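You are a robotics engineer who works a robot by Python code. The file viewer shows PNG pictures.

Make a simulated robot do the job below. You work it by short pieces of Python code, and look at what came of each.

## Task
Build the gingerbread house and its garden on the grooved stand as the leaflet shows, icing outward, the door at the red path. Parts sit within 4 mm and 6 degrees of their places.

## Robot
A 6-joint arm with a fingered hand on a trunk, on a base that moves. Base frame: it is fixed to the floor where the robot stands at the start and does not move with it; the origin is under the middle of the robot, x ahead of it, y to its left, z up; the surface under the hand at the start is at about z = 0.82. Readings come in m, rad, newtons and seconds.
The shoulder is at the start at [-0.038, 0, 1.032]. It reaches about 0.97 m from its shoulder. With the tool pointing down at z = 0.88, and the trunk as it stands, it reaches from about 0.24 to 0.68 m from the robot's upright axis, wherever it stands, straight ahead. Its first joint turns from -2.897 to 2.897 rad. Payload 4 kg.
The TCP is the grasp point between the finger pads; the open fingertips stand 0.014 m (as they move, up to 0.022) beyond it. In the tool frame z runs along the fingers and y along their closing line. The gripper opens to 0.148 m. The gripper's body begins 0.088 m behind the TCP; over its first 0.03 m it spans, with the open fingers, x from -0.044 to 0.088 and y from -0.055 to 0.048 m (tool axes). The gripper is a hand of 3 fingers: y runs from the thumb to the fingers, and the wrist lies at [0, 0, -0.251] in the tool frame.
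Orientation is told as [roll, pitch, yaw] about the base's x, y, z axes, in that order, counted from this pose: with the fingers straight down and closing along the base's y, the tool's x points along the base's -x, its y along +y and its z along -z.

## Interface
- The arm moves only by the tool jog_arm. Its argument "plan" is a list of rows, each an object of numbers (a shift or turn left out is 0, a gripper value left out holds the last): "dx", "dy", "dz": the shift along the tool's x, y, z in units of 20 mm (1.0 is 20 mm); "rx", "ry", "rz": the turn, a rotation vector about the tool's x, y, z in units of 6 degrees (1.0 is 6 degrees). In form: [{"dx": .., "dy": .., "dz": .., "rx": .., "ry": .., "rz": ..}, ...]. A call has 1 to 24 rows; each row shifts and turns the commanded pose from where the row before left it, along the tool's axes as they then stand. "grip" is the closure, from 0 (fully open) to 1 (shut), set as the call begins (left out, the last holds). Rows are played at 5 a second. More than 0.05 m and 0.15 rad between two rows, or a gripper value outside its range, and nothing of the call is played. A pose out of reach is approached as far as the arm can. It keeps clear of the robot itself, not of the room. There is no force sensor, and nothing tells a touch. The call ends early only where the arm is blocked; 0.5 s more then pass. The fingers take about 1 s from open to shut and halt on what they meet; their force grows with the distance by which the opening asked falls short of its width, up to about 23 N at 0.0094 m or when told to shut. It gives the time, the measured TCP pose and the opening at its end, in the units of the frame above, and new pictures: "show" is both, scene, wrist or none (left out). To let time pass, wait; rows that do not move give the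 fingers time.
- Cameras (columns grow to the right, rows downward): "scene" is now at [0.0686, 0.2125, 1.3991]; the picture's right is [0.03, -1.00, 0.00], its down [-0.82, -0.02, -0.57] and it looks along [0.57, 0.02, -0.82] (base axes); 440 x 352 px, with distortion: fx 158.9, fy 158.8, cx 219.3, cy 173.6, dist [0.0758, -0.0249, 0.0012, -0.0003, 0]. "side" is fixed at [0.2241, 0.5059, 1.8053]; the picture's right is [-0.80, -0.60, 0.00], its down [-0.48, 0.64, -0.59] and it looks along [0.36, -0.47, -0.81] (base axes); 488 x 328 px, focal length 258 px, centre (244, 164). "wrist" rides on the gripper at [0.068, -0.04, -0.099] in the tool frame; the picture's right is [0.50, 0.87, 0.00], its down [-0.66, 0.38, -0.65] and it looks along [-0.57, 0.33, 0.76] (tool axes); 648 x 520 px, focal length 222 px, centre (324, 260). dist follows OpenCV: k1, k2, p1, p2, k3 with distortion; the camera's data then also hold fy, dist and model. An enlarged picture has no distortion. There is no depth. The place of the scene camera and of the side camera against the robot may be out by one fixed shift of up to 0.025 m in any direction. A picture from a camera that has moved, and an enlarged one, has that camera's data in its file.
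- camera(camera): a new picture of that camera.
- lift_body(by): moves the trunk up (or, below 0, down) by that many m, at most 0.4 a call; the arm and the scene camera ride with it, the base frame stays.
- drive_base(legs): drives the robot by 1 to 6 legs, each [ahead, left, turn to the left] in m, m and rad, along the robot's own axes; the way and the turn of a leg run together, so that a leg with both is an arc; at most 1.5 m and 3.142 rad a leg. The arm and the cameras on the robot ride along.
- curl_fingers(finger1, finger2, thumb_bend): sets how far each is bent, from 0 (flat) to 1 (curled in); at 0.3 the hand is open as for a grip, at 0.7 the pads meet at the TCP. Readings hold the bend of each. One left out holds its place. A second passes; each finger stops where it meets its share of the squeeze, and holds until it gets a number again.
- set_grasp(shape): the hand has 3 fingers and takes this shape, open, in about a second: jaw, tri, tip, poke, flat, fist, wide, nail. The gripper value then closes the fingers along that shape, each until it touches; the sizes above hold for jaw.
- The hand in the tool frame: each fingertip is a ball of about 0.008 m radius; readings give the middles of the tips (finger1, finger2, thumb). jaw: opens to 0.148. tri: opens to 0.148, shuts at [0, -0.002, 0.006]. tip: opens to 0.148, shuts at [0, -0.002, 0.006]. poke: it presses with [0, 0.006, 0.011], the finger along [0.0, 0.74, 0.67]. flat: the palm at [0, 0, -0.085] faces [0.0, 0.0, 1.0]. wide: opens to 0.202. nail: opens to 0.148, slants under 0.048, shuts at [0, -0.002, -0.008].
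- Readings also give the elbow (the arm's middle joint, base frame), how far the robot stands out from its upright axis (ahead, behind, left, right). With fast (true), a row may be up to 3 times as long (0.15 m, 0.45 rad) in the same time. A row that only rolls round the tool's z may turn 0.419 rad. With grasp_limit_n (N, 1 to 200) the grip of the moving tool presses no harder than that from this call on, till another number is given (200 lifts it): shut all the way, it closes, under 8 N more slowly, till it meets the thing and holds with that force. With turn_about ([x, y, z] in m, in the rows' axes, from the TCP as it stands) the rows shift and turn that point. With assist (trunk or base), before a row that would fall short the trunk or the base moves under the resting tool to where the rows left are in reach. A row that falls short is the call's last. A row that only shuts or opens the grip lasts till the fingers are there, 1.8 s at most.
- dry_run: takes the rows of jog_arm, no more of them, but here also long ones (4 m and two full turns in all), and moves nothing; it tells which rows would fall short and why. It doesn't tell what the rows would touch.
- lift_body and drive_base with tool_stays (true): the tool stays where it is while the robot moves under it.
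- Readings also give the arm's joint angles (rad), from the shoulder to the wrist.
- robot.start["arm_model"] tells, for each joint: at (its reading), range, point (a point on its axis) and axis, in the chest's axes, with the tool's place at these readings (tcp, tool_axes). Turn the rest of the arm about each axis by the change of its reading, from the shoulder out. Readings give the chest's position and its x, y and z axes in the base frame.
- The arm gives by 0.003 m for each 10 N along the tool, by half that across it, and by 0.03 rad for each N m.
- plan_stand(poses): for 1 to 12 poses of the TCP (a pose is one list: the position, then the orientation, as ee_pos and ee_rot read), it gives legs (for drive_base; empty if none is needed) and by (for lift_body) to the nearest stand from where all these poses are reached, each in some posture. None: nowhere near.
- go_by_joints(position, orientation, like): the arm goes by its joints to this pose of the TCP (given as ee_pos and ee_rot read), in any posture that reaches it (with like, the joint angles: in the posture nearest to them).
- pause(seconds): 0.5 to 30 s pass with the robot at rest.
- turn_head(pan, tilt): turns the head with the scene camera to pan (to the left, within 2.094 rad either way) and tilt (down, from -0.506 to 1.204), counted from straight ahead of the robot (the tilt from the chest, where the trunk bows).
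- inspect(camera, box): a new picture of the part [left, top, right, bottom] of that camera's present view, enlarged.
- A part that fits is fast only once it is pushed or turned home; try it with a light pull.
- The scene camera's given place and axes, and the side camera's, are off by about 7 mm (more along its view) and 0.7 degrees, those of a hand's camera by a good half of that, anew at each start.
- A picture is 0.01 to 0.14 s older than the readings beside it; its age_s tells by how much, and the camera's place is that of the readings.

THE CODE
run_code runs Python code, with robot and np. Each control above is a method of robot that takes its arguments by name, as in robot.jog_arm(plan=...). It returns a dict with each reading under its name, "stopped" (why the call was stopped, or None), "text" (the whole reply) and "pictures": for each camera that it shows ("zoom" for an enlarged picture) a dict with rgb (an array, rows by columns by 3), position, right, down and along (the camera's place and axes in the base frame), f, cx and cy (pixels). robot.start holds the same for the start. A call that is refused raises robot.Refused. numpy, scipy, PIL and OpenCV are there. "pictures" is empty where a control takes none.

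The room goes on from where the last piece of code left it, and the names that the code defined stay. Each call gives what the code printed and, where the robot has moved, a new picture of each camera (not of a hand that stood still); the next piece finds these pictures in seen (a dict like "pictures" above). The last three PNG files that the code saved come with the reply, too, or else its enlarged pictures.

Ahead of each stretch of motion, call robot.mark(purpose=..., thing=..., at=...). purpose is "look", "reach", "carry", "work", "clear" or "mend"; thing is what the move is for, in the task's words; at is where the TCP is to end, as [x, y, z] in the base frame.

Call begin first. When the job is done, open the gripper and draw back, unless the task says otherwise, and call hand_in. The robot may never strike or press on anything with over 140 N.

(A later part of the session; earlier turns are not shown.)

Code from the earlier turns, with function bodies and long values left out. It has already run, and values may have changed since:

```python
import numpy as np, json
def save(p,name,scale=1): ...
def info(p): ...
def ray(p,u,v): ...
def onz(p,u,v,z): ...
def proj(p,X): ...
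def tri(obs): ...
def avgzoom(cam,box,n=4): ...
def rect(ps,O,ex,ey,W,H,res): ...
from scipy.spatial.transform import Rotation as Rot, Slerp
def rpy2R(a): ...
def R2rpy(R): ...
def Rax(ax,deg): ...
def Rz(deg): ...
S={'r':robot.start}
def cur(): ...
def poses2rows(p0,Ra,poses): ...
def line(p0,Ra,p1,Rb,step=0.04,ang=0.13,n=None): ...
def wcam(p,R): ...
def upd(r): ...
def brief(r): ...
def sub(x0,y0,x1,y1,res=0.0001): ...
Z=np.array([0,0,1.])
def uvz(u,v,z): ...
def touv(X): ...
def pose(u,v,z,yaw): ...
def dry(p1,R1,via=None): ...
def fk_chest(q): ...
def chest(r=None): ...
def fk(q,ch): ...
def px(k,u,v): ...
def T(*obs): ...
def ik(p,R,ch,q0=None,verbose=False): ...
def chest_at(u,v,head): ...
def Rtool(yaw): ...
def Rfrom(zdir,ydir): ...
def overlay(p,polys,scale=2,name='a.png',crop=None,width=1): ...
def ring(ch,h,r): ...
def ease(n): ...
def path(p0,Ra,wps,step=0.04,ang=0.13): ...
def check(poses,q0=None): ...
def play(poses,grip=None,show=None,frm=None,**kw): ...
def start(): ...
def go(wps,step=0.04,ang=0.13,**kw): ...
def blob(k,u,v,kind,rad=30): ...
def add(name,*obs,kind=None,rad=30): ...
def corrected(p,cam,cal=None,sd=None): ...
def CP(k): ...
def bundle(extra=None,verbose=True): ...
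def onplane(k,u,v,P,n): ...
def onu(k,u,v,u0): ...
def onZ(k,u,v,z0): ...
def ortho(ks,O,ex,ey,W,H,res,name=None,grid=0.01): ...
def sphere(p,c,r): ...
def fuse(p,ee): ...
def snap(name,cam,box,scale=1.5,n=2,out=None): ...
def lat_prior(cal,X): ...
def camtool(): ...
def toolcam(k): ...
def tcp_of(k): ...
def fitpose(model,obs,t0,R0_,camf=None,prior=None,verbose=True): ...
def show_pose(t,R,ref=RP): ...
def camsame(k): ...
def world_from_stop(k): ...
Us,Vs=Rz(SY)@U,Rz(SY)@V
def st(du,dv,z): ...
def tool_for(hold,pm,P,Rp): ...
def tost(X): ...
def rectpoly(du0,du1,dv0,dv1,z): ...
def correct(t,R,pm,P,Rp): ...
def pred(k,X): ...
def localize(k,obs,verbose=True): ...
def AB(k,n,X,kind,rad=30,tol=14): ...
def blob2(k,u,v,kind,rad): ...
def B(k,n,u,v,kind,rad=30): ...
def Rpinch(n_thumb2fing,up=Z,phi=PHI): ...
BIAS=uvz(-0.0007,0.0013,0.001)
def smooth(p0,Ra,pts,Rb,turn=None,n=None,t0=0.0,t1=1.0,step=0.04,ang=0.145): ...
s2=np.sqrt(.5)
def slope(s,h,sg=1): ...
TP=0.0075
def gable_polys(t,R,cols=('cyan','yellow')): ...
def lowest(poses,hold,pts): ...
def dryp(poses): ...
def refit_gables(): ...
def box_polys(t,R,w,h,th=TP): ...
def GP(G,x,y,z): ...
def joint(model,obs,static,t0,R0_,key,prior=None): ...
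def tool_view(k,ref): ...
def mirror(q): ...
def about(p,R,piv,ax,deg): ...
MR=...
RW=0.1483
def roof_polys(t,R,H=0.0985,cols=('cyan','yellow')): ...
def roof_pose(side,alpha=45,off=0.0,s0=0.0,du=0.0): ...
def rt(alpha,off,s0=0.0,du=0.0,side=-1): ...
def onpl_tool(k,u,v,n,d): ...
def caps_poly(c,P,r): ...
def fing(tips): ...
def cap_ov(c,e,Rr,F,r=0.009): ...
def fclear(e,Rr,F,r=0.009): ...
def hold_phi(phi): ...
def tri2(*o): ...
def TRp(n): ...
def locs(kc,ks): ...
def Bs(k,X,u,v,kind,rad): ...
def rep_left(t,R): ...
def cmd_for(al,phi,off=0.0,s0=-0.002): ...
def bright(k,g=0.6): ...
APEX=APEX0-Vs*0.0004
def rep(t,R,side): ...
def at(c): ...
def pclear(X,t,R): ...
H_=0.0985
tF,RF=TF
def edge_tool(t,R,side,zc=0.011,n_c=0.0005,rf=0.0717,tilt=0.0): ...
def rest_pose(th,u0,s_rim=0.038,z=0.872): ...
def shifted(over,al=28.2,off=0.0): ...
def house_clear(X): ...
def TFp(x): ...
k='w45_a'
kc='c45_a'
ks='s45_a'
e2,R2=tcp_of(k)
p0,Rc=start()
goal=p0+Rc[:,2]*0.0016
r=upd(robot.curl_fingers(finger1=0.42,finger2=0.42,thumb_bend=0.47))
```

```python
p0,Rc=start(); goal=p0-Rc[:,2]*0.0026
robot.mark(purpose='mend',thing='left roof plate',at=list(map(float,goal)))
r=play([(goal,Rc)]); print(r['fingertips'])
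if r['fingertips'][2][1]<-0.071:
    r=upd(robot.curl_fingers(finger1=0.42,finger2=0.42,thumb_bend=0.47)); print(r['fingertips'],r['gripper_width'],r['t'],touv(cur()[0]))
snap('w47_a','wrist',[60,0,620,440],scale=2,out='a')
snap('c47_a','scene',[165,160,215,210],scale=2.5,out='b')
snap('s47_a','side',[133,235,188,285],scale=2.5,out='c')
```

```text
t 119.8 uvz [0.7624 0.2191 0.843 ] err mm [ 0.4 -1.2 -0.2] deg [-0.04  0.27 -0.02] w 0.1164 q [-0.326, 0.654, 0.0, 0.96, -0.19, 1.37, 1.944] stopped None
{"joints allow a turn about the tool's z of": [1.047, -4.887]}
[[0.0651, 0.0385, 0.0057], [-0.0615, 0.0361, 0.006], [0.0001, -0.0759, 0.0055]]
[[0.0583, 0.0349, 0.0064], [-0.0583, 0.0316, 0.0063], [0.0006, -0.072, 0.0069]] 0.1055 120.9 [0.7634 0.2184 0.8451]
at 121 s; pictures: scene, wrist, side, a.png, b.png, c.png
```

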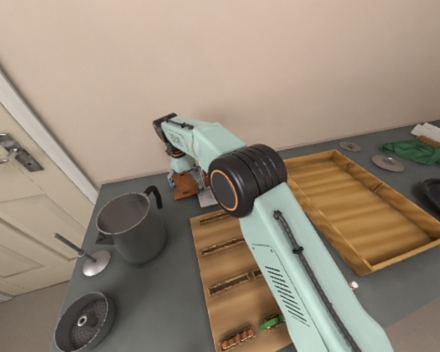

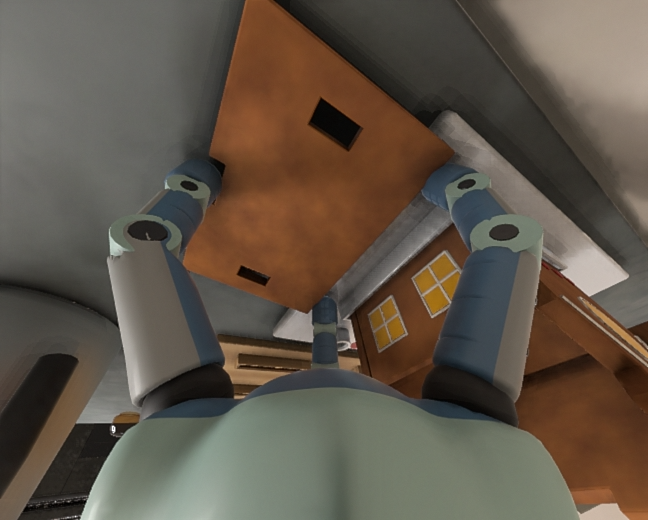

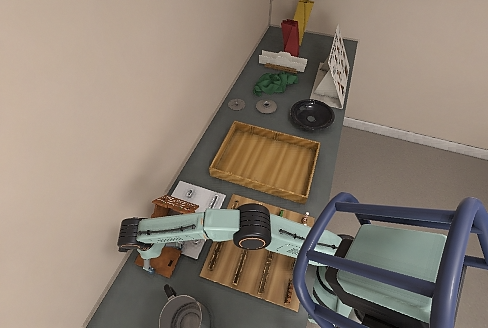

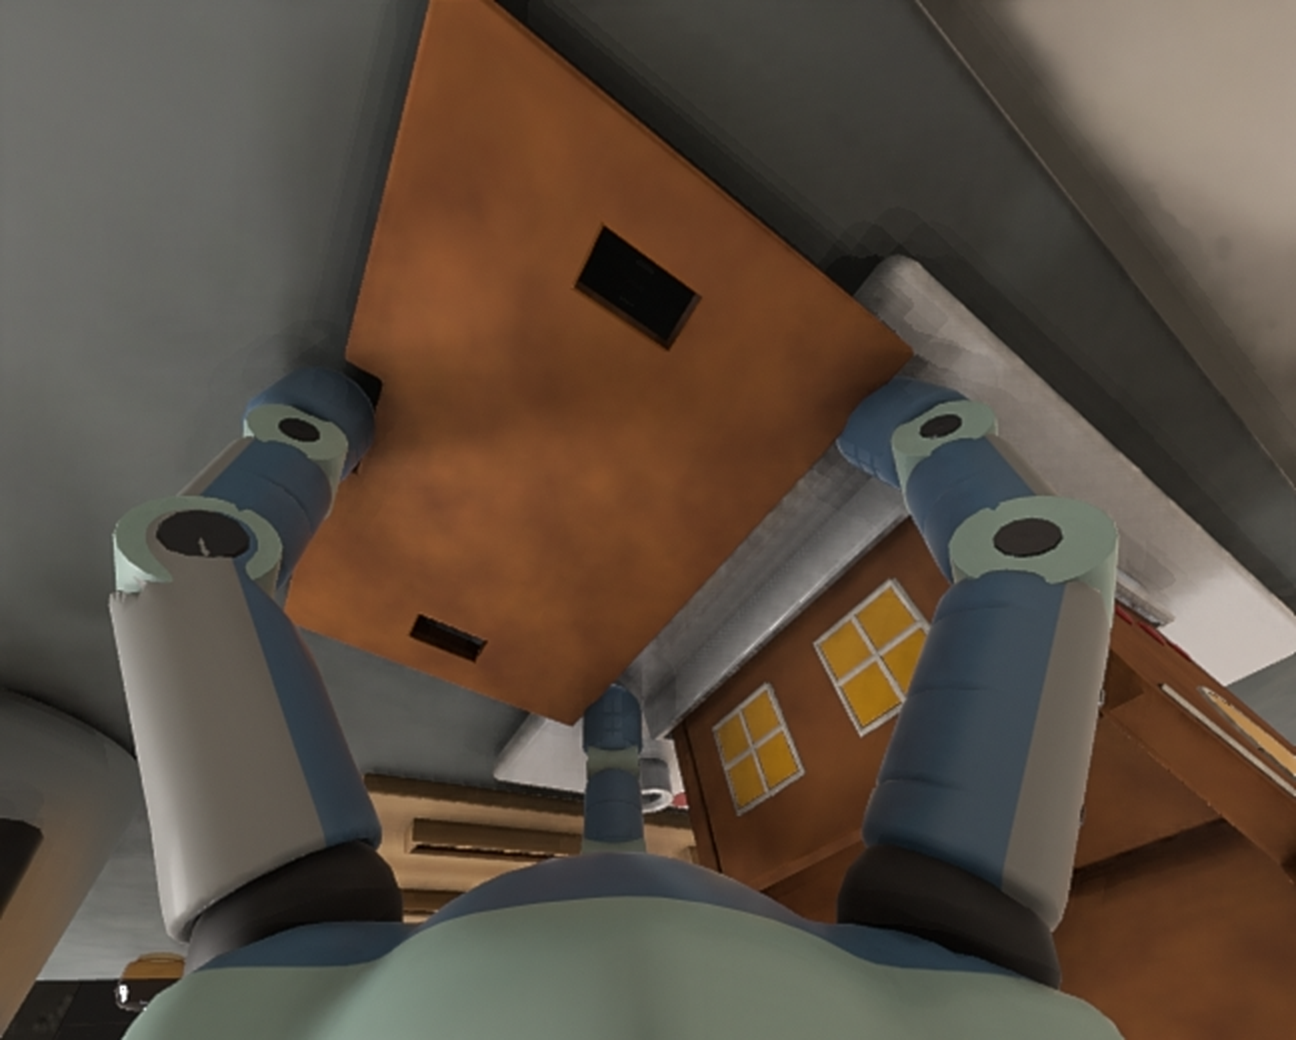

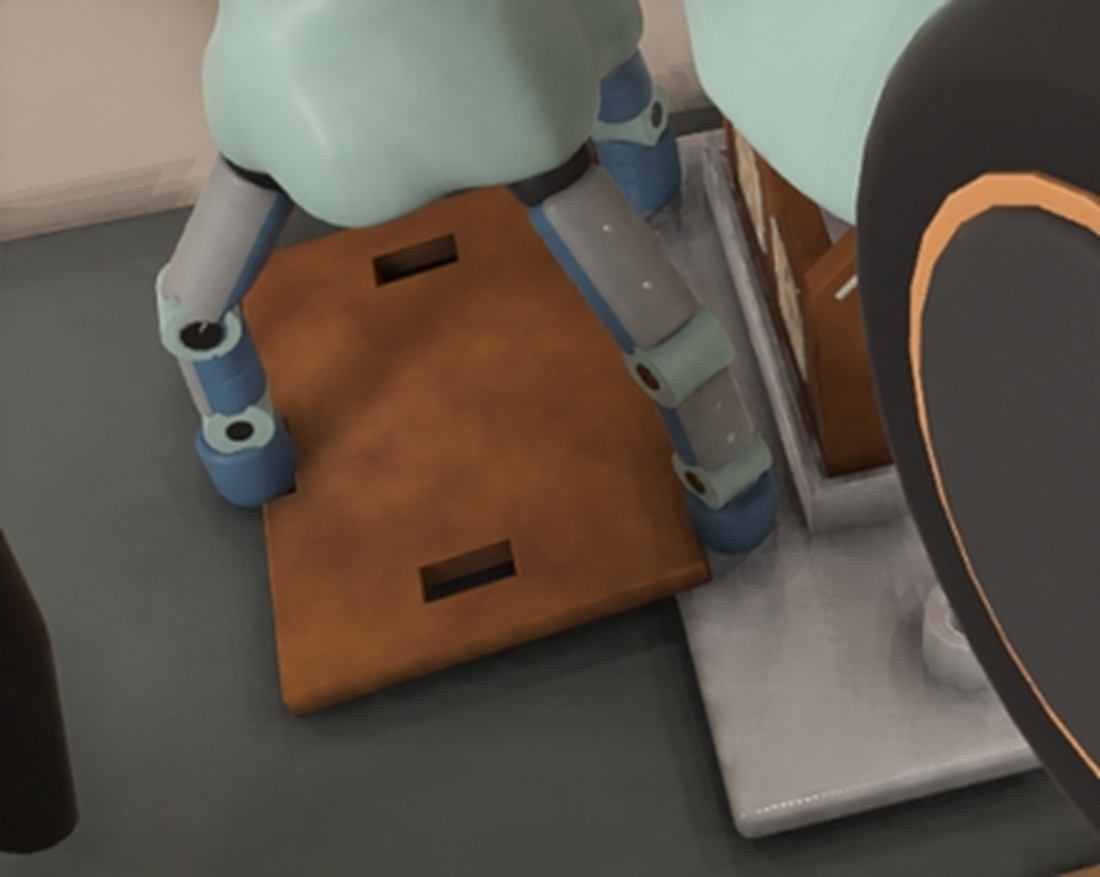

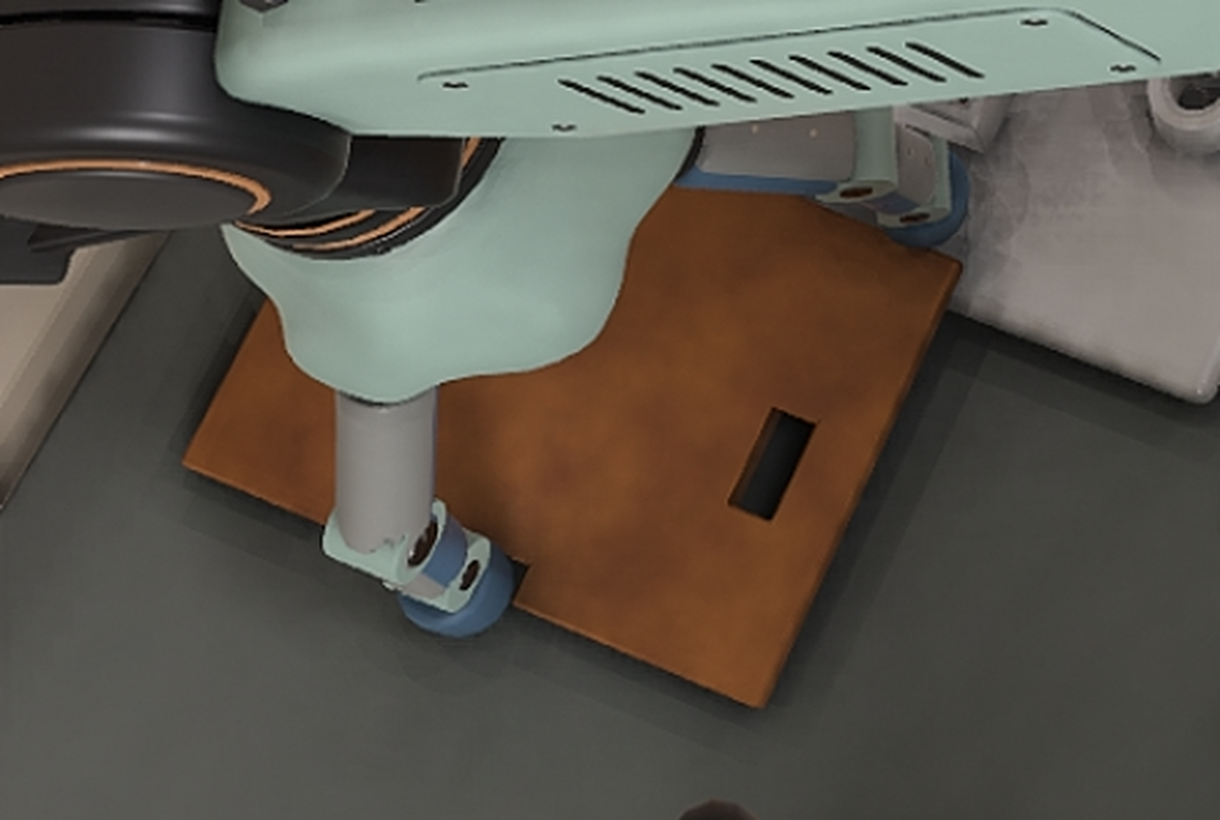

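```python
p0,Rc=start(); goal=p0-Rc[:,2]*0.0016
robot.mark(purpose='mend',thing='left roof plate',at=list(map(float,goal+Z*0.006)))
r=play([(goal,Rc)]); print(r['fingertips'])
r=upd(robot.curl_fingers(finger1=0.43,finger2=0.43,thumb_bend=0.47)); print(r['fingertips'],r['gripper_width'],r['t'],touv(cur()[0]))
r=play([(goal+Z*0.003,Rc),(goal+Z*0.007,Rc)]); print(r['fingertips'])
snap('w48_a','wrist',[60,0,620,440],scale=2,out='a')
snap('c48_a','scene',[165,160,215,210],scale=2.5,out='b')
snap('s48_a','side',[133,235,188,285],scale=2.5,out='c')
```

```text
t 121.6 uvz [0.7626 0.2179 0.8439] err mm [ 0.5 -2.6 -0.9] deg [-0.27 -0.07 -0.02] w 0.1055 q [-0.328, 0.648, 0.0, 0.969, -0.197, 1.365, 1.95] stopped None
{"joints allow a turn about the tool's z of": [1.047, -4.887]}
[[0.0578, 0.0337, 0.0066], [-0.0583, 0.0316, 0.0063], [0.0006, -0.072, 0.0069]]
[[0.0581, 0.035, 0.0054], [-0.0557, 0.0329, 0.0062], [-0.0001, -0.0701, 0.0075]] 0.1047 122.5 [0.7628 0.2178 0.8434]
t 123.2 uvz [0.7629 0.2187 0.8511] err mm [ 0.9 -1.9 -0.7] deg [0.02 0.22 0.04] w 0.1047 q [-0.326, 0.649, 0.0, 0.944, -0.19, 1.391, 1.941] stopped None
{"joints allow a turn about the tool's z of": [1.047, -4.887]}
[[0.0581, 0.035, 0.0054], [-0.0557, 0.0329, 0.0062], [-0.0001, -0.0701, 0.0075]]
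at 123 s; pictures: scene, wrist, side, a.png, b.png, c.png
```

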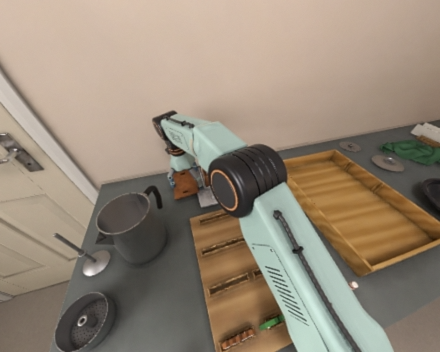

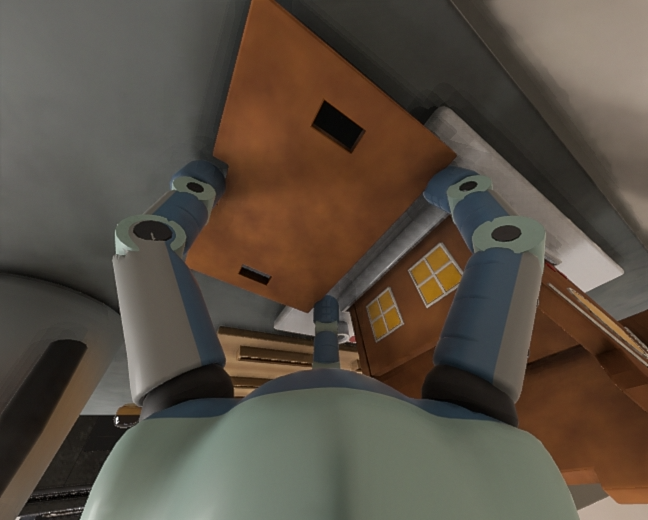

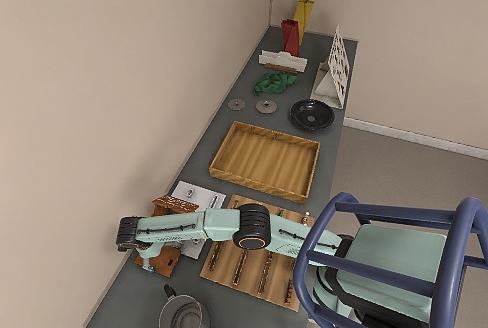

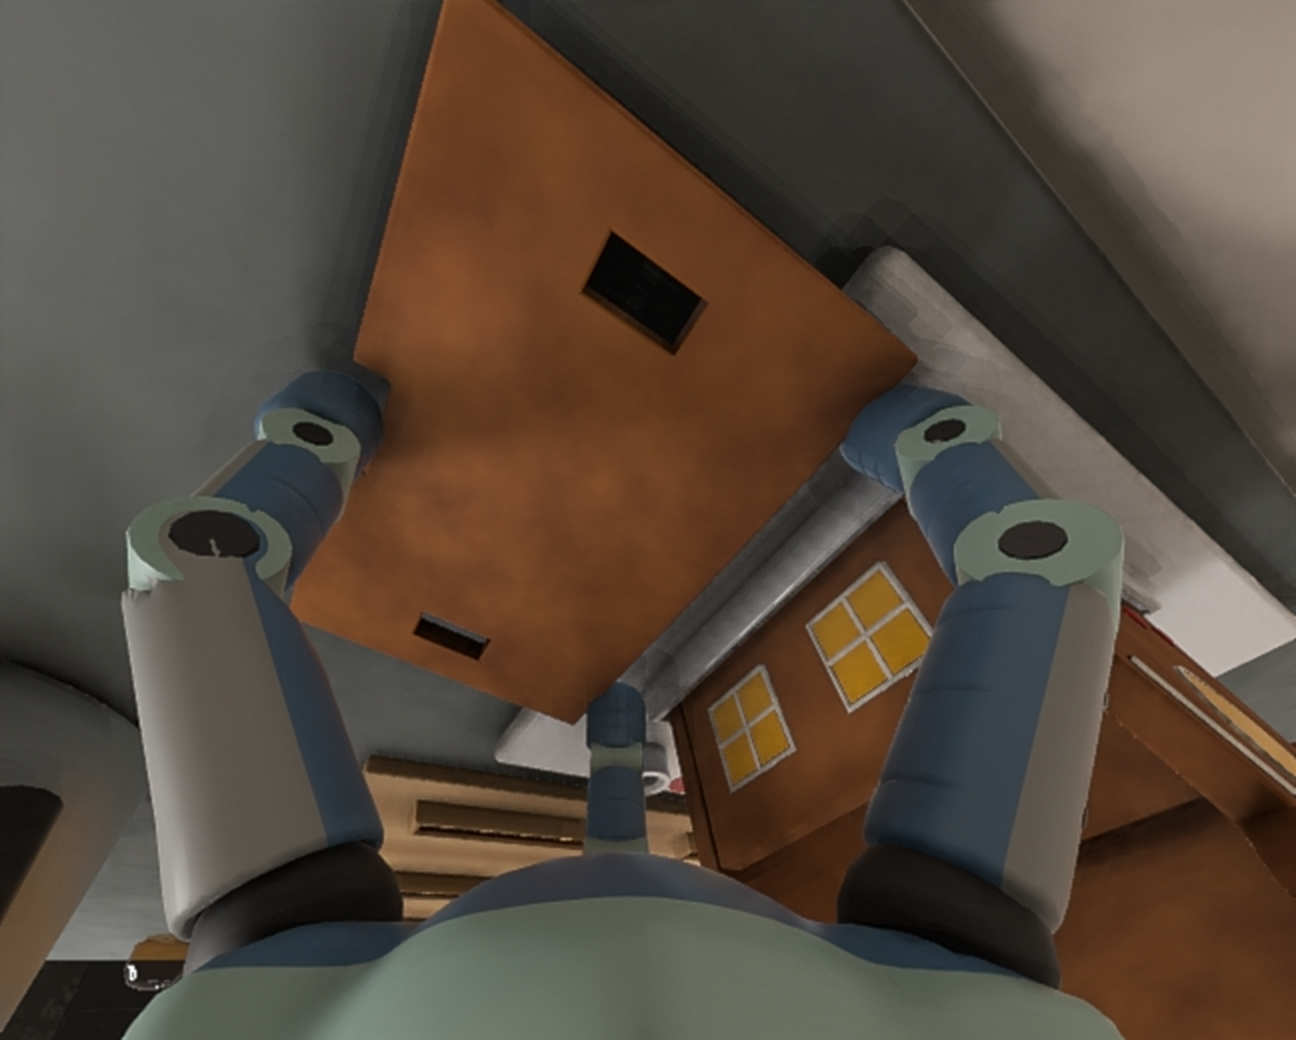

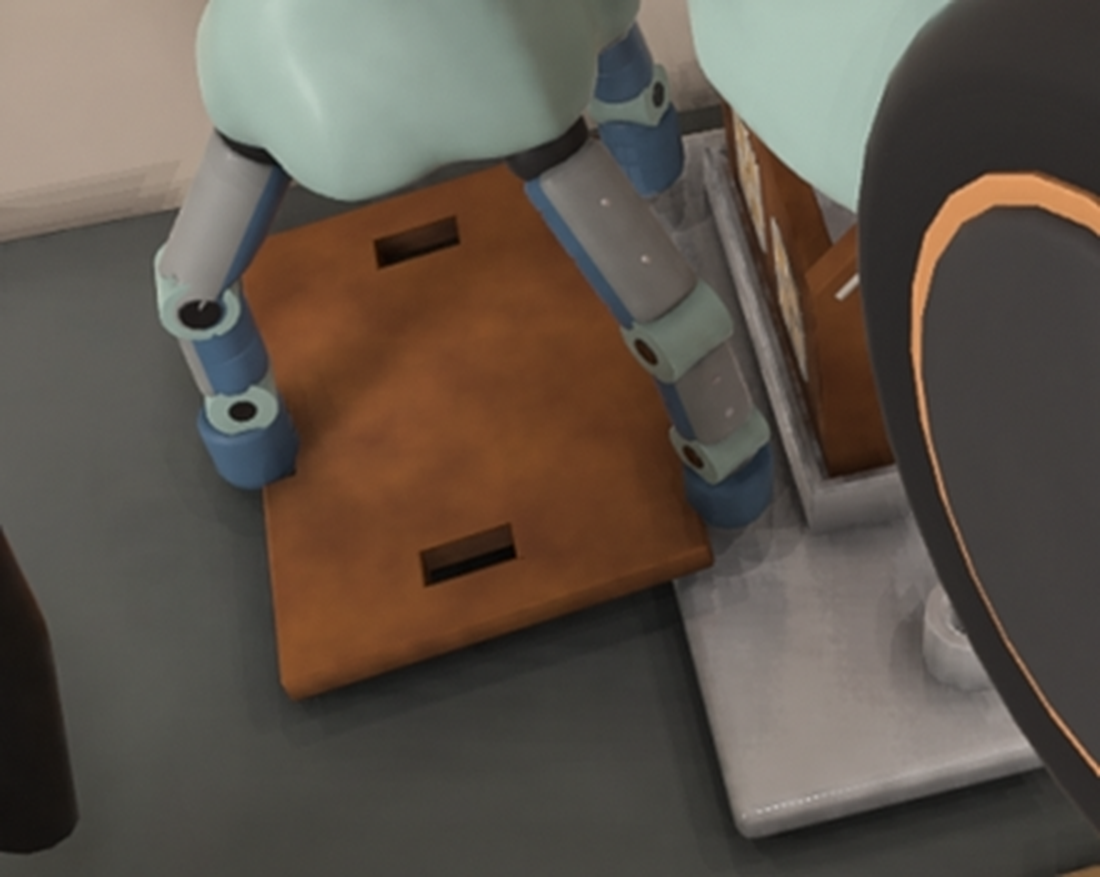

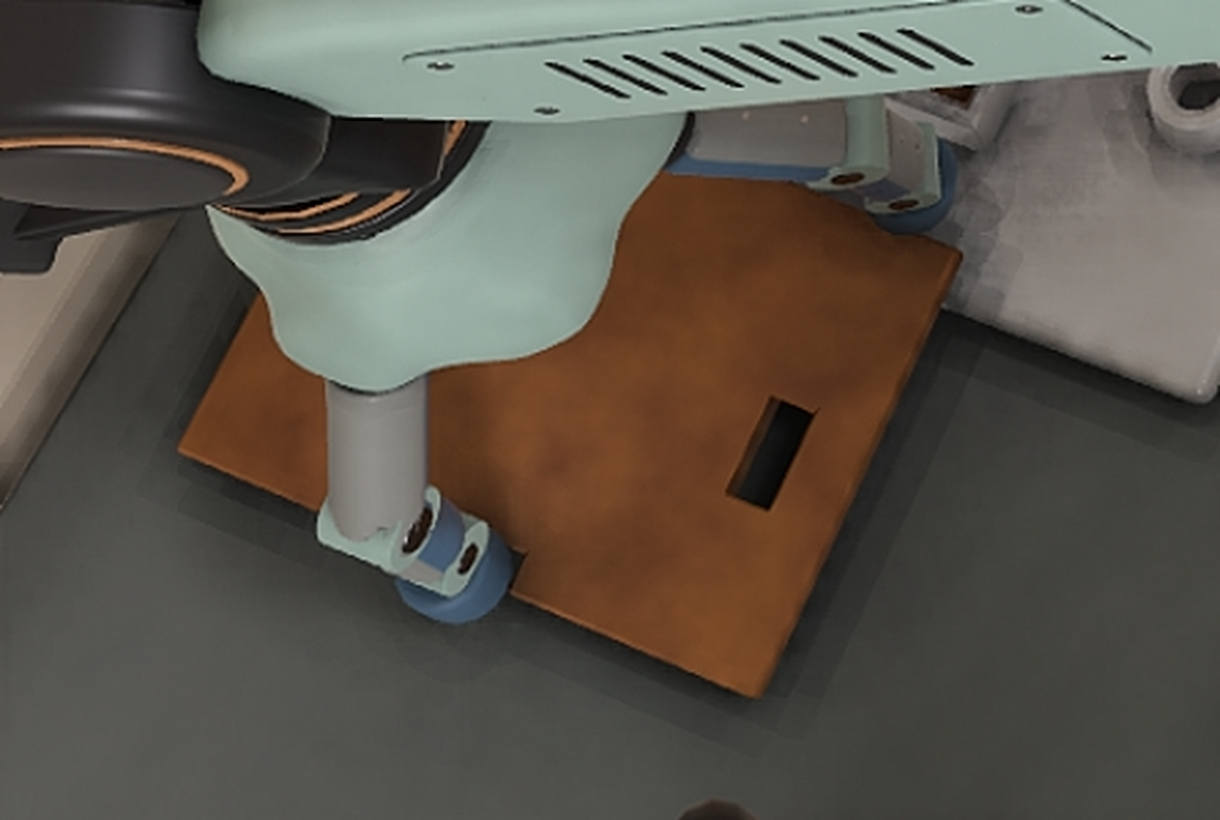

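```python
k='w48_a'; kc='c48_a'; ks='s48_a'
ob=[(k,(-RW/2,TP,-H_),919,359),(k,(RW/2,TP,-H_),574,725),(k,(-0.0128,TP,0),354,358),(k,(-0.0128,TP,-0.008),390,382),(k,(-0.0604,TP,-0.0347),611,229),(k,(-0.0488,TP,-0.0565),675,355),(k,(-0.0604,TP,-0.0565),709,301),(k,(-0.0488,TP,-0.0347),580,291),(k,(0.0604,TP,-0.0347),412,632),(k,(0.0488,TP,-0.0565),491,641)]
e2,R2=tcp_of(k)
t,R=fitpose(MR,ob,tF+uvz(0,0.005,0.007),RF); HOLD=(R2.T@(t-e2),R2.T@R); print(HOLD); HE=HOLD
snap('c48_b','scene',[262,140,322,200],scale=2.2,out='a')
snap('s48_b','side',[200,145,260,195],scale=2.2,out='b')
```

```text
res [0.1, 1.4, 1.1, 0.8, 0.9, 0.8, 0.2, 0.2, 0.9, 0.9]
sd [0.2  0.27 0.69 0.58 0.41 0.19]
(array([ 0.0014, -0.0722,  0.0223]), array([[-0.9995, -0.0224,  0.021 ],
       [-0.0201, -0.0398, -0.999 ],
       [ 0.0232, -0.999 ,  0.0393]]))
at 123 s; pictures: a.png, b.png
```

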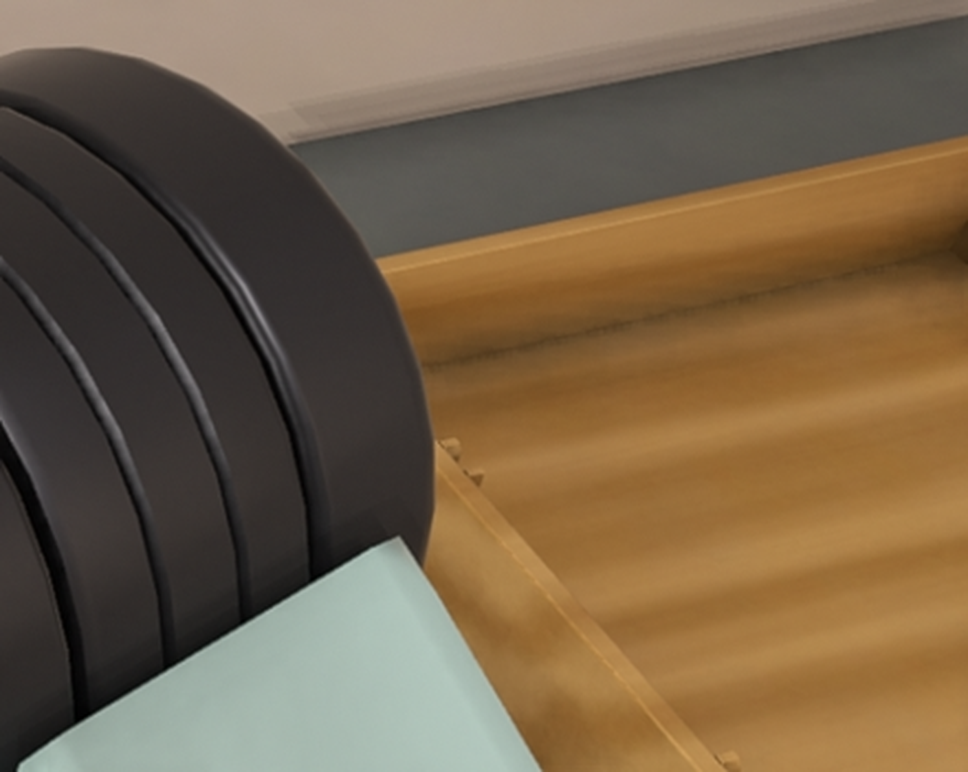

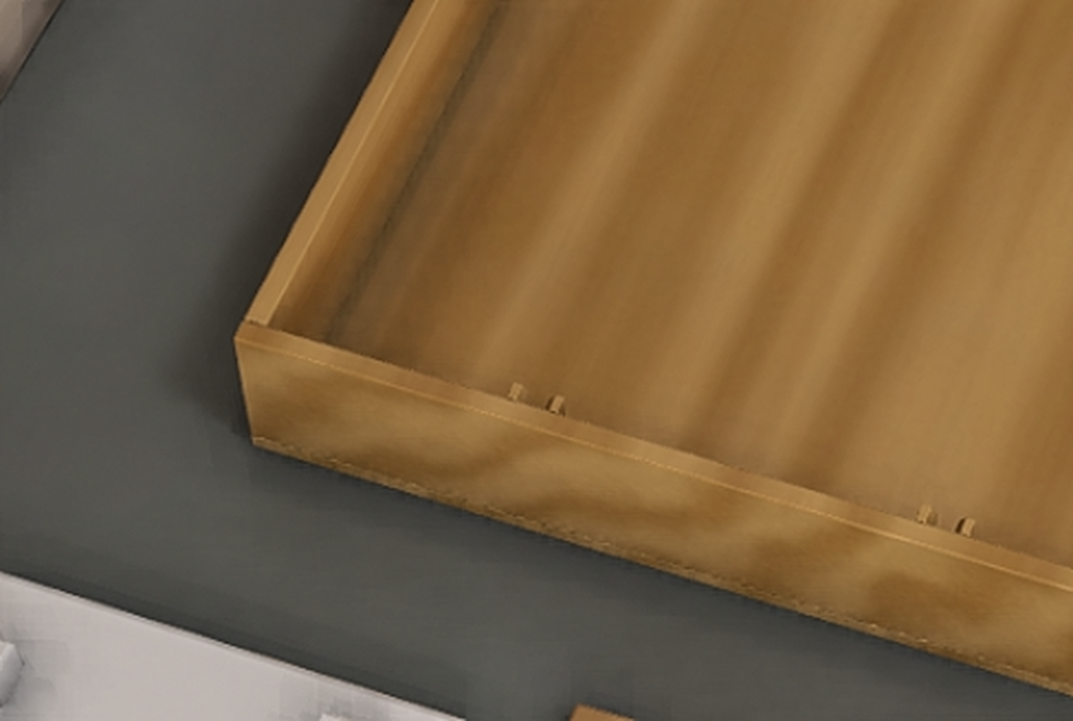

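```python
k='s48_b'; ZC=0.8135
cb=onZ(k,253,445,ZC); print(cb, onZ(k,1072,697,ZC))
best=min(np.arange(0.85,0.89,0.0005),key=lambda z:np.linalg.norm(onZ(k,234,337,z)[:2]-cb[:2])); print(best,onZ(k,234,337,best),onZ(k,268,326,best),onZ(k,1072,593,best),onZ(k,412,1,best))
for n,o in(('rib',[('c48_b',449,440),(k,517,387)]),('rib2',[('c48_b',476,472),(k,556,399)]),('corner',[('w41_b',918,786),(k,234,337)])):
    X,e=tri2(*o); print(n,touv(X),e)
ZT=float(best); TC=onZ(k,234,337,ZT); a1=onZ(k,1072,593,ZT)-TC; a1/=np.linalg.norm(a1); a2=onZ(k,412,1,ZT)-TC; a2/=np.linalg.norm(a2); print(a1,a2)
```

```text
[ 0.7287 -0.1655  0.8135] [ 0.4544 -0.1612  0.8135]
0.8734999999999974 [ 0.7286 -0.1658  0.8735] [ 0.7203 -0.173   0.8735] [ 0.4589 -0.1605  0.8735] [ 0.7268 -0.3097  0.8735]
rib [ 0.6389 -0.1745  0.8757] [0.0006 0.0006]
rib2 [ 0.6272 -0.1773  0.8714] [0.0002 0.0002]
corner [ 0.7351 -0.1706  0.835 ] [0.0167 0.0167]
[-0.9998  0.0195 -0.    ] [-0.0124 -0.9999 -0.    ]
at 123 s; pictures: none, as the robot has not moved
```

```python
from scipy.interpolate import CubicSpline
TCw=uvz(*TC); A1=uvz(*a1); A2=uvz(*a2); DG=(A1+A2)/np.linalg.norm(A1+A2)
def rest(up,s_corner=0.095):
    """up=+1: underside up; -1: icing up"""
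    y=Z*up; R=np.c_[np.cross(y,DG),y,DG]; return TCw+DG*s_corner+Z*(0 if up>0 else TP),R
t1,R1=rest(1); pT,RT=tool_for(HE,(0,0,0),t1,R1); print(touv(pT),touv(RT[:,1]))
def spline(P,Rs_,ts,step=0.035,ang=0.13):
    """path through points P; orientation function Rs_(s) of the chord parameter s in 0..1"""
    P=np.array(P); c=np.r_[0,np.cumsum(np.linalg.norm(np.diff(P,axis=0),axis=1))]; cs=CubicSpline(c/c[-1],P,bc_type='natural')
    tt=np.linspace(0,1,401); ps=cs(tt); Rr=[Rs_(s) for s in tt]
    w=np.array([max(np.linalg.norm(ps[i+1]-ps[i])/step,Rot.from_matrix(Rr[i+1]@Rr[i].T).magnitude()/ang) for i in range(400)])
    cc=np.r_[0,np.cumsum(w)]; n=int(np.ceil(cc[-1])); s=np.interp(np.linspace(0,cc[-1],n+1)[1:],cc,tt)
    return [(cs(x),Rs_(x)) for x in s]
def turner(Ra,Rb,turn,t0,t1,u0=None,u1=None):
    w=Rot.from_matrix(Rz(-turn)@Rb@Ra.T).as_rotvec(); u0=t0 if u0 is None else u0; u1=t1 if u1 is None else u1
    return lambda s: Rz(turn*np.clip((s-t0)/(t1-t0),0,1))@Rot.from_rotvec(w*np.clip((s-u0)/(u1-u0),0,1)).as_matrix()@Ra
p0,Rc=start(); hov=pT+Z*0.018+BIAS
P=[p0,uvz(0.75,0.225,0.885),uvz(0.66,0.226,0.90),uvz(0.585,0.185,0.905),uvz(0.555,0.08,0.91),uvz(0.58,-0.06,0.92),uvz(0.65,-0.155,0.923),hov]
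ps=spline(P,turner(Rc,RT,135,0.3,0.97,0.05,0.3),None,step=0.04,ang=0.14)
def obst(X):
    X=np.atleast_2d(X); q=touv(X); d=X-APEX
    hs=np.max(np.c_[np.abs(d@Us)-np.where((d@Vs<0.006)&(q[:,2]>0.88),0.076,0.066),d@((Vs+Z)*s2)-0.014,d@((-Vs+Z)*s2)-0.014,np.abs(d@Vs)-np.where(d@Vs>0,0.066,0.076),d@Z-0.006],axis=1)
    pit=np.maximum(np.hypot(q[:,0]-0.575,q[:,1]-0.40)-0.07,q[:,2]-0.995); hd=np.maximum(np.hypot(q[:,0]-0.638,q[:,1]-0.336)-0.012,q[:,2]-0.98)
    low=np.where(q[:,1]>-0.1,q[:,2]-0.842,q[:,2]-ZC); a=(X-TCw)@A1; b=(X-TCw)@A2
    rim=np.maximum(np.minimum(np.maximum(np.abs(a-0.004)-0.004,-b),np.maximum(np.abs(b-0.004)-0.004,-a)),q[:,2]-ZT)
    return dict(house=hs.min(),pitcher=min(pit.min(),hd.min()),low=low.min(),tray=rim.min(),wall=(0.868-q[:,0]).min())
PL=[(x,y,z) for x in np.linspace(-RW/2,RW/2,12) for y in(0,TP) for z in np.linspace(0,-H_,8)]
def hand_pts(tips,r=0.01):
    o=[]
    for f in fing(tips):
        for x in [f[0]+np.array([0,0,0.007])]+f[1:]:
            o+=[x+r*np.array(d) for d in((1,0,0),(-1,0,0),(0,1,0),(0,-1,0),(0,0,1))]
    o+=[(x,y,z) for x in(0.055,0.09) for y in(-0.025,-0.06) for z in(-0.088,-0.125)]+[(0.05*np.cos(a),0.05*np.sin(a),z) for a in np.arange(0,6.28,0.5) for z in(-0.09,-0.12,-0.25)]
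    return np.array(o,float)
def sweep(ps,hold,pts,tips,verbose=False):
    Hp=hand_pts(tips); L=np.array([hold[0]+hold[1]@np.array(x) for x in pts]) if hold is not None else Hp[:1]; out={}
    for i,(p,Rr) in enumerate(ps):
        o1=obst(p+L@Rr.T); o2=obst(p+Hp@Rr.T)
        if verbose: print(i,touv(p),{k:(round(o1[k]*1000),round(o2[k]*1000)) for k in o1})
        for k in o1: out[k]=min(out.get(k,9),o1[k],o2[k])
    return {k:round(v*1000) for k,v in out.items()}
print(len(ps),sweep(ps,HE,PL,S['r']['fingertips'],True)); c1=check(ps); print(c1)
Rg=Rpinch(Z,DG,-10); pg=t1+R1@np.array([0,TP/2,-0.022])-Rg@np.array([0,0.002,0.0135]); print(touv(pg),touv(Rg[:,2]))
c2=check(line(pT,RT,pg,Rg,n=10),c1['qend']); print(c2)
for sg in(1,-1):
    c3=check([(pg+Z*0.09,Rg@Rax([0,0,1],sg*a)) for a in range(0,181,15)],c2['qend']); print(sg,c3)
```

```text
[ 0.7124 -0.1806  0.8929] [ 0.7037  0.7094 -0.0398]
0 [0.748  0.2254 0.8873] {'house': (31, 10), 'pitcher': (42, 86), 'low': (13, 13), 'tray': (362, 340), 'wall': (44, 28)}
1 [0.7127 0.2291 0.9007] {'house': (35, 13), 'pitcher': (22, 55), 'low': (30, 29), 'tray': (366, 342), 'wall': (79, 63)}
2 [0.6739 0.2279 0.9005] {'house': (34, 11), 'pitcher': (24, 19), 'low': (33, 31), 'tray': (365, 340), 'wall': (119, 102)}
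3 [0.636  0.2198 0.9002] {'house': (26, 3), 'pitcher': (32, 4), 'low': (35, 33), 'tray': (357, 330), 'wall': (157, 140)}
4 [0.6019 0.2016 0.9029] {'house': (21, 8), 'pitcher': (50, 33), 'low': (41, 36), 'tray': (340, 308), 'wall': (191, 173)}
5 [0.5831 0.1826 0.9052] {'house': (37, 21), 'pitcher': (63, 49), 'low': (44, 38), 'tray': (313, 283), 'wall': (209, 194)}
6 [0.5709 0.1615 0.9068] {'house': (48, 29), 'pitcher': (75, 76), 'low': (45, 40), 'tray': (282, 253), 'wall': (220, 202)}
7 [0.5626 0.1376 0.9079] {'house': (55, 35), 'pitcher': (97, 100), 'low': (46, 41), 'tray': (250, 222), 'wall': (228, 208)}
8 [0.5576 0.112  0.9088] {'house': (61, 33), 'pitcher': (119, 120), 'low': (47, 42), 'tray': (217, 191), 'wall': (234, 212)}
9 [0.5552 0.0858 0.9098] {'house': (66, 33), 'pitcher': (142, 144), 'low': (48, 43), 'tray': (184, 161), 'wall': (239, 216)}
10 [0.5549 0.06   0.911 ] {'house': (60, 36), 'pitcher': (167, 165), 'low': (50, 44), 'tray': (153, 132), 'wall': (243, 219)}
11 [0.5564 0.0347 0.9125] {'house': (63, 37), 'pitcher': (194, 188), 'low': (51, 45), 'tray': (123, 105), 'wall': (246, 221)}
12 [0.5597 0.0099 0.9142] {'house': (66, 38), 'pitcher': (223, 213), 'low': (53, 47), 'tray': (96, 79), 'wall': (250, 222)}
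13 [ 0.5649 -0.0145  0.9161] {'house': (68, 39), 'pitcher': (253, 239), 'low': (55, 49), 'tray': (70, 64), 'wall': (252, 223)}
14 [ 0.572  -0.0386  0.9181] {'house': (69, 39), 'pitcher': (284, 268), 'low': (57, 51), 'tray': (47, 50), 'wall': (253, 224)}
15 [ 0.5811 -0.0625  0.9202] {'house': (69, 45), 'pitcher': (315, 297), 'low': (59, 53), 'tray': (27, 34), 'wall': (253, 224)}
16 [ 0.592  -0.0862  0.9223] {'house': (66, 44), 'pitcher': (337, 322), 'low': (61, 55), 'tray': (29, 26), 'wall': (249, 217)}
17 [ 0.6051 -0.1087  0.9239] {'house': (64, 52), 'pitcher': (357, 339), 'low': (62, 57), 'tray': (31, 27), 'wall': (226, 196)}
18 [ 0.6205 -0.1291  0.9246] {'house': (77, 67), 'pitcher': (376, 356), 'low': (63, 58), 'tray': (32, 28), 'wall': (201, 173)}
19 [ 0.6383 -0.1465  0.9241] {'house': (94, 83), 'pitcher': (393, 372), 'low': (63, 57), 'tray': (31, 27), 'wall': (175, 148)}
20 [ 0.6587 -0.16    0.9219] {'house': (109, 96), 'pitcher': (408, 386), 'low': (60, 55), 'tray': (29, 25), 'wall': (148, 123)}
21 [ 0.6814 -0.1698  0.918 ] {'house': (122, 102), 'pitcher': (422, 399), 'low': (57, 61), 'tray': (25, 21), 'wall': (119, 97)}
22 [ 0.7117 -0.1793  0.9119] {'house': (133, 109), 'pitcher': (435, 412), 'low': (79, 72), 'tray': (19, 39), 'wall': (86, 66)}
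23 {'house': 3, 'pitcher': 4, 'low': 13, 'tray': 19, 'wall': 28}
{'err': 0.0, 'qmin': array([-0.37, -0.05,  0.  ,  0.97, -0.19,  1.11, -1.21]), 'qmax': array([0.42, 0.58, 0.  , 1.89, 0.05, 1.43, 1.97]), 'qend': array([ 0.42,  0.5 ,  0.  ,  1.06,  0.05,  1.37, -1.21])}
[ 0.6663 -0.2261  0.8776] [ 0.7074  0.6851 -0.1736]
{'err': 0.0, 'qmin': array([ 0.49,  0.43,  0.  ,  1.19,  0.21,  1.16, -2.4 ]), 'qmax': array([ 0.92,  0.72,  0.  ,  1.53,  1.49,  1.65, -1.33]), 'qend': array([ 0.92,  0.72,  0.  ,  1.52,  1.49,  1.65, -2.4 ])}
1 {'err': 0.0, 'qmin': array([ 0.95,  0.58,  0.  ,  1.49,  1.49,  1.69, -2.24]), 'qmax': array([0.95, 0.58, 0.  , 1.49, 1.49, 1.69, 0.9 ]), 'qend': array([0.95, 0.58, 0.  , 1.49, 1.49, 1.69, 0.9 ])}
-1 {'err': 0.0, 'qmin': array([ 0.95,  0.58,  0.  ,  1.49,  1.49,  1.69, -5.38]), 'qmax': array([ 0.95,  0.58,  0.  ,  1.49,  1.49,  1.69, -2.24]), 'qend': array([ 0.95,  0.58,  0.  ,  1.49,  1.49,  1.69, -5.38])}
at 123 s; pictures: none, as the robot has not moved
```

```python
def fing(tips):
    out=[]
    for i,(tip,d) in enumerate(zip(tips,([.866,.5,0],[-.866,.5,0],[0,-1,0]))):
        tip=np.array(tip,float); d=np.array(d,float); r=tip@d; lat=tip-d*r; lat[2]=0
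        rd=np.interp(r,[.0087,.0237,.0377,.0773,.082],[.0194,.034,.046,.0785,.079] if i==2 else [.026,.040,.0516,.0785,.079]); zd=np.interp(r,[.0237,.0377,.078],[-.007,-.0084,-.0087] if i==2 else [-.002,-.0035,-.0087])
        rk=np.interp(r,[.0087,.0237,.0377,.06,.078,.082],[.043,.053,.060,.068,.0695,.067]); zk=np.interp(r,[.0087,.0377,.078],[-.032,-.038,-.0415])
        out.append([d*(r+0.0025)+lat+Z*0.006,d*rd+lat*.7+Z*zd,d*rk+Z*zk,0.038*d+np.array([0,0,-0.085])])
    return out
P[2]=uvz(0.66,0.227,0.90); P[3]=uvz(0.58,0.19,0.905)
ps=spline(P,turner(Rc,RT,135,0.3,0.97,0.05,0.3),None,step=0.04,ang=0.14)
sw=sweep(ps,HE,PL,S['r']['fingertips']); print(len(ps),sw)
first=[(p0+Z*0.008,Rc)]
if min(sw.values())>=9 and len(ps)<=23:
    robot.mark(purpose='mend',thing='left roof plate',at=list(map(float,hov)))
    r=play(first+ps); print(r['fingertips'])
    snap('w49_a','wrist',[60,0,620,440],scale=2,out='a')
    snap('s49_a','side',[190,135,270,205],scale=2.2,out='b')
    snap('c49_a','scene',[240,130,320,210],scale=2.2,out='c')
```

```text
23 {'house': 9, 'pitcher': 19, 'low': 13, 'tray': 19, 'wall': 28}
t 128.6 uvz [ 0.7107 -0.1802  0.9129] err mm [-1.  -0.9  1. ] deg [ 0.17  0.35 -0.27] w 0.1045 q [0.419, 0.503, 0.0, 1.049, 0.047, 1.386, -1.208] stopped None
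{"joints allow a turn about the tool's z of": [4.189, -1.745]}
[[0.0581, 0.035, 0.0054], [-0.0563, 0.0325, 0.0067], [-0.0001, -0.0701, 0.0075]]
at 129 s; pictures: scene, wrist, side, a.png, b.png, c.png
```

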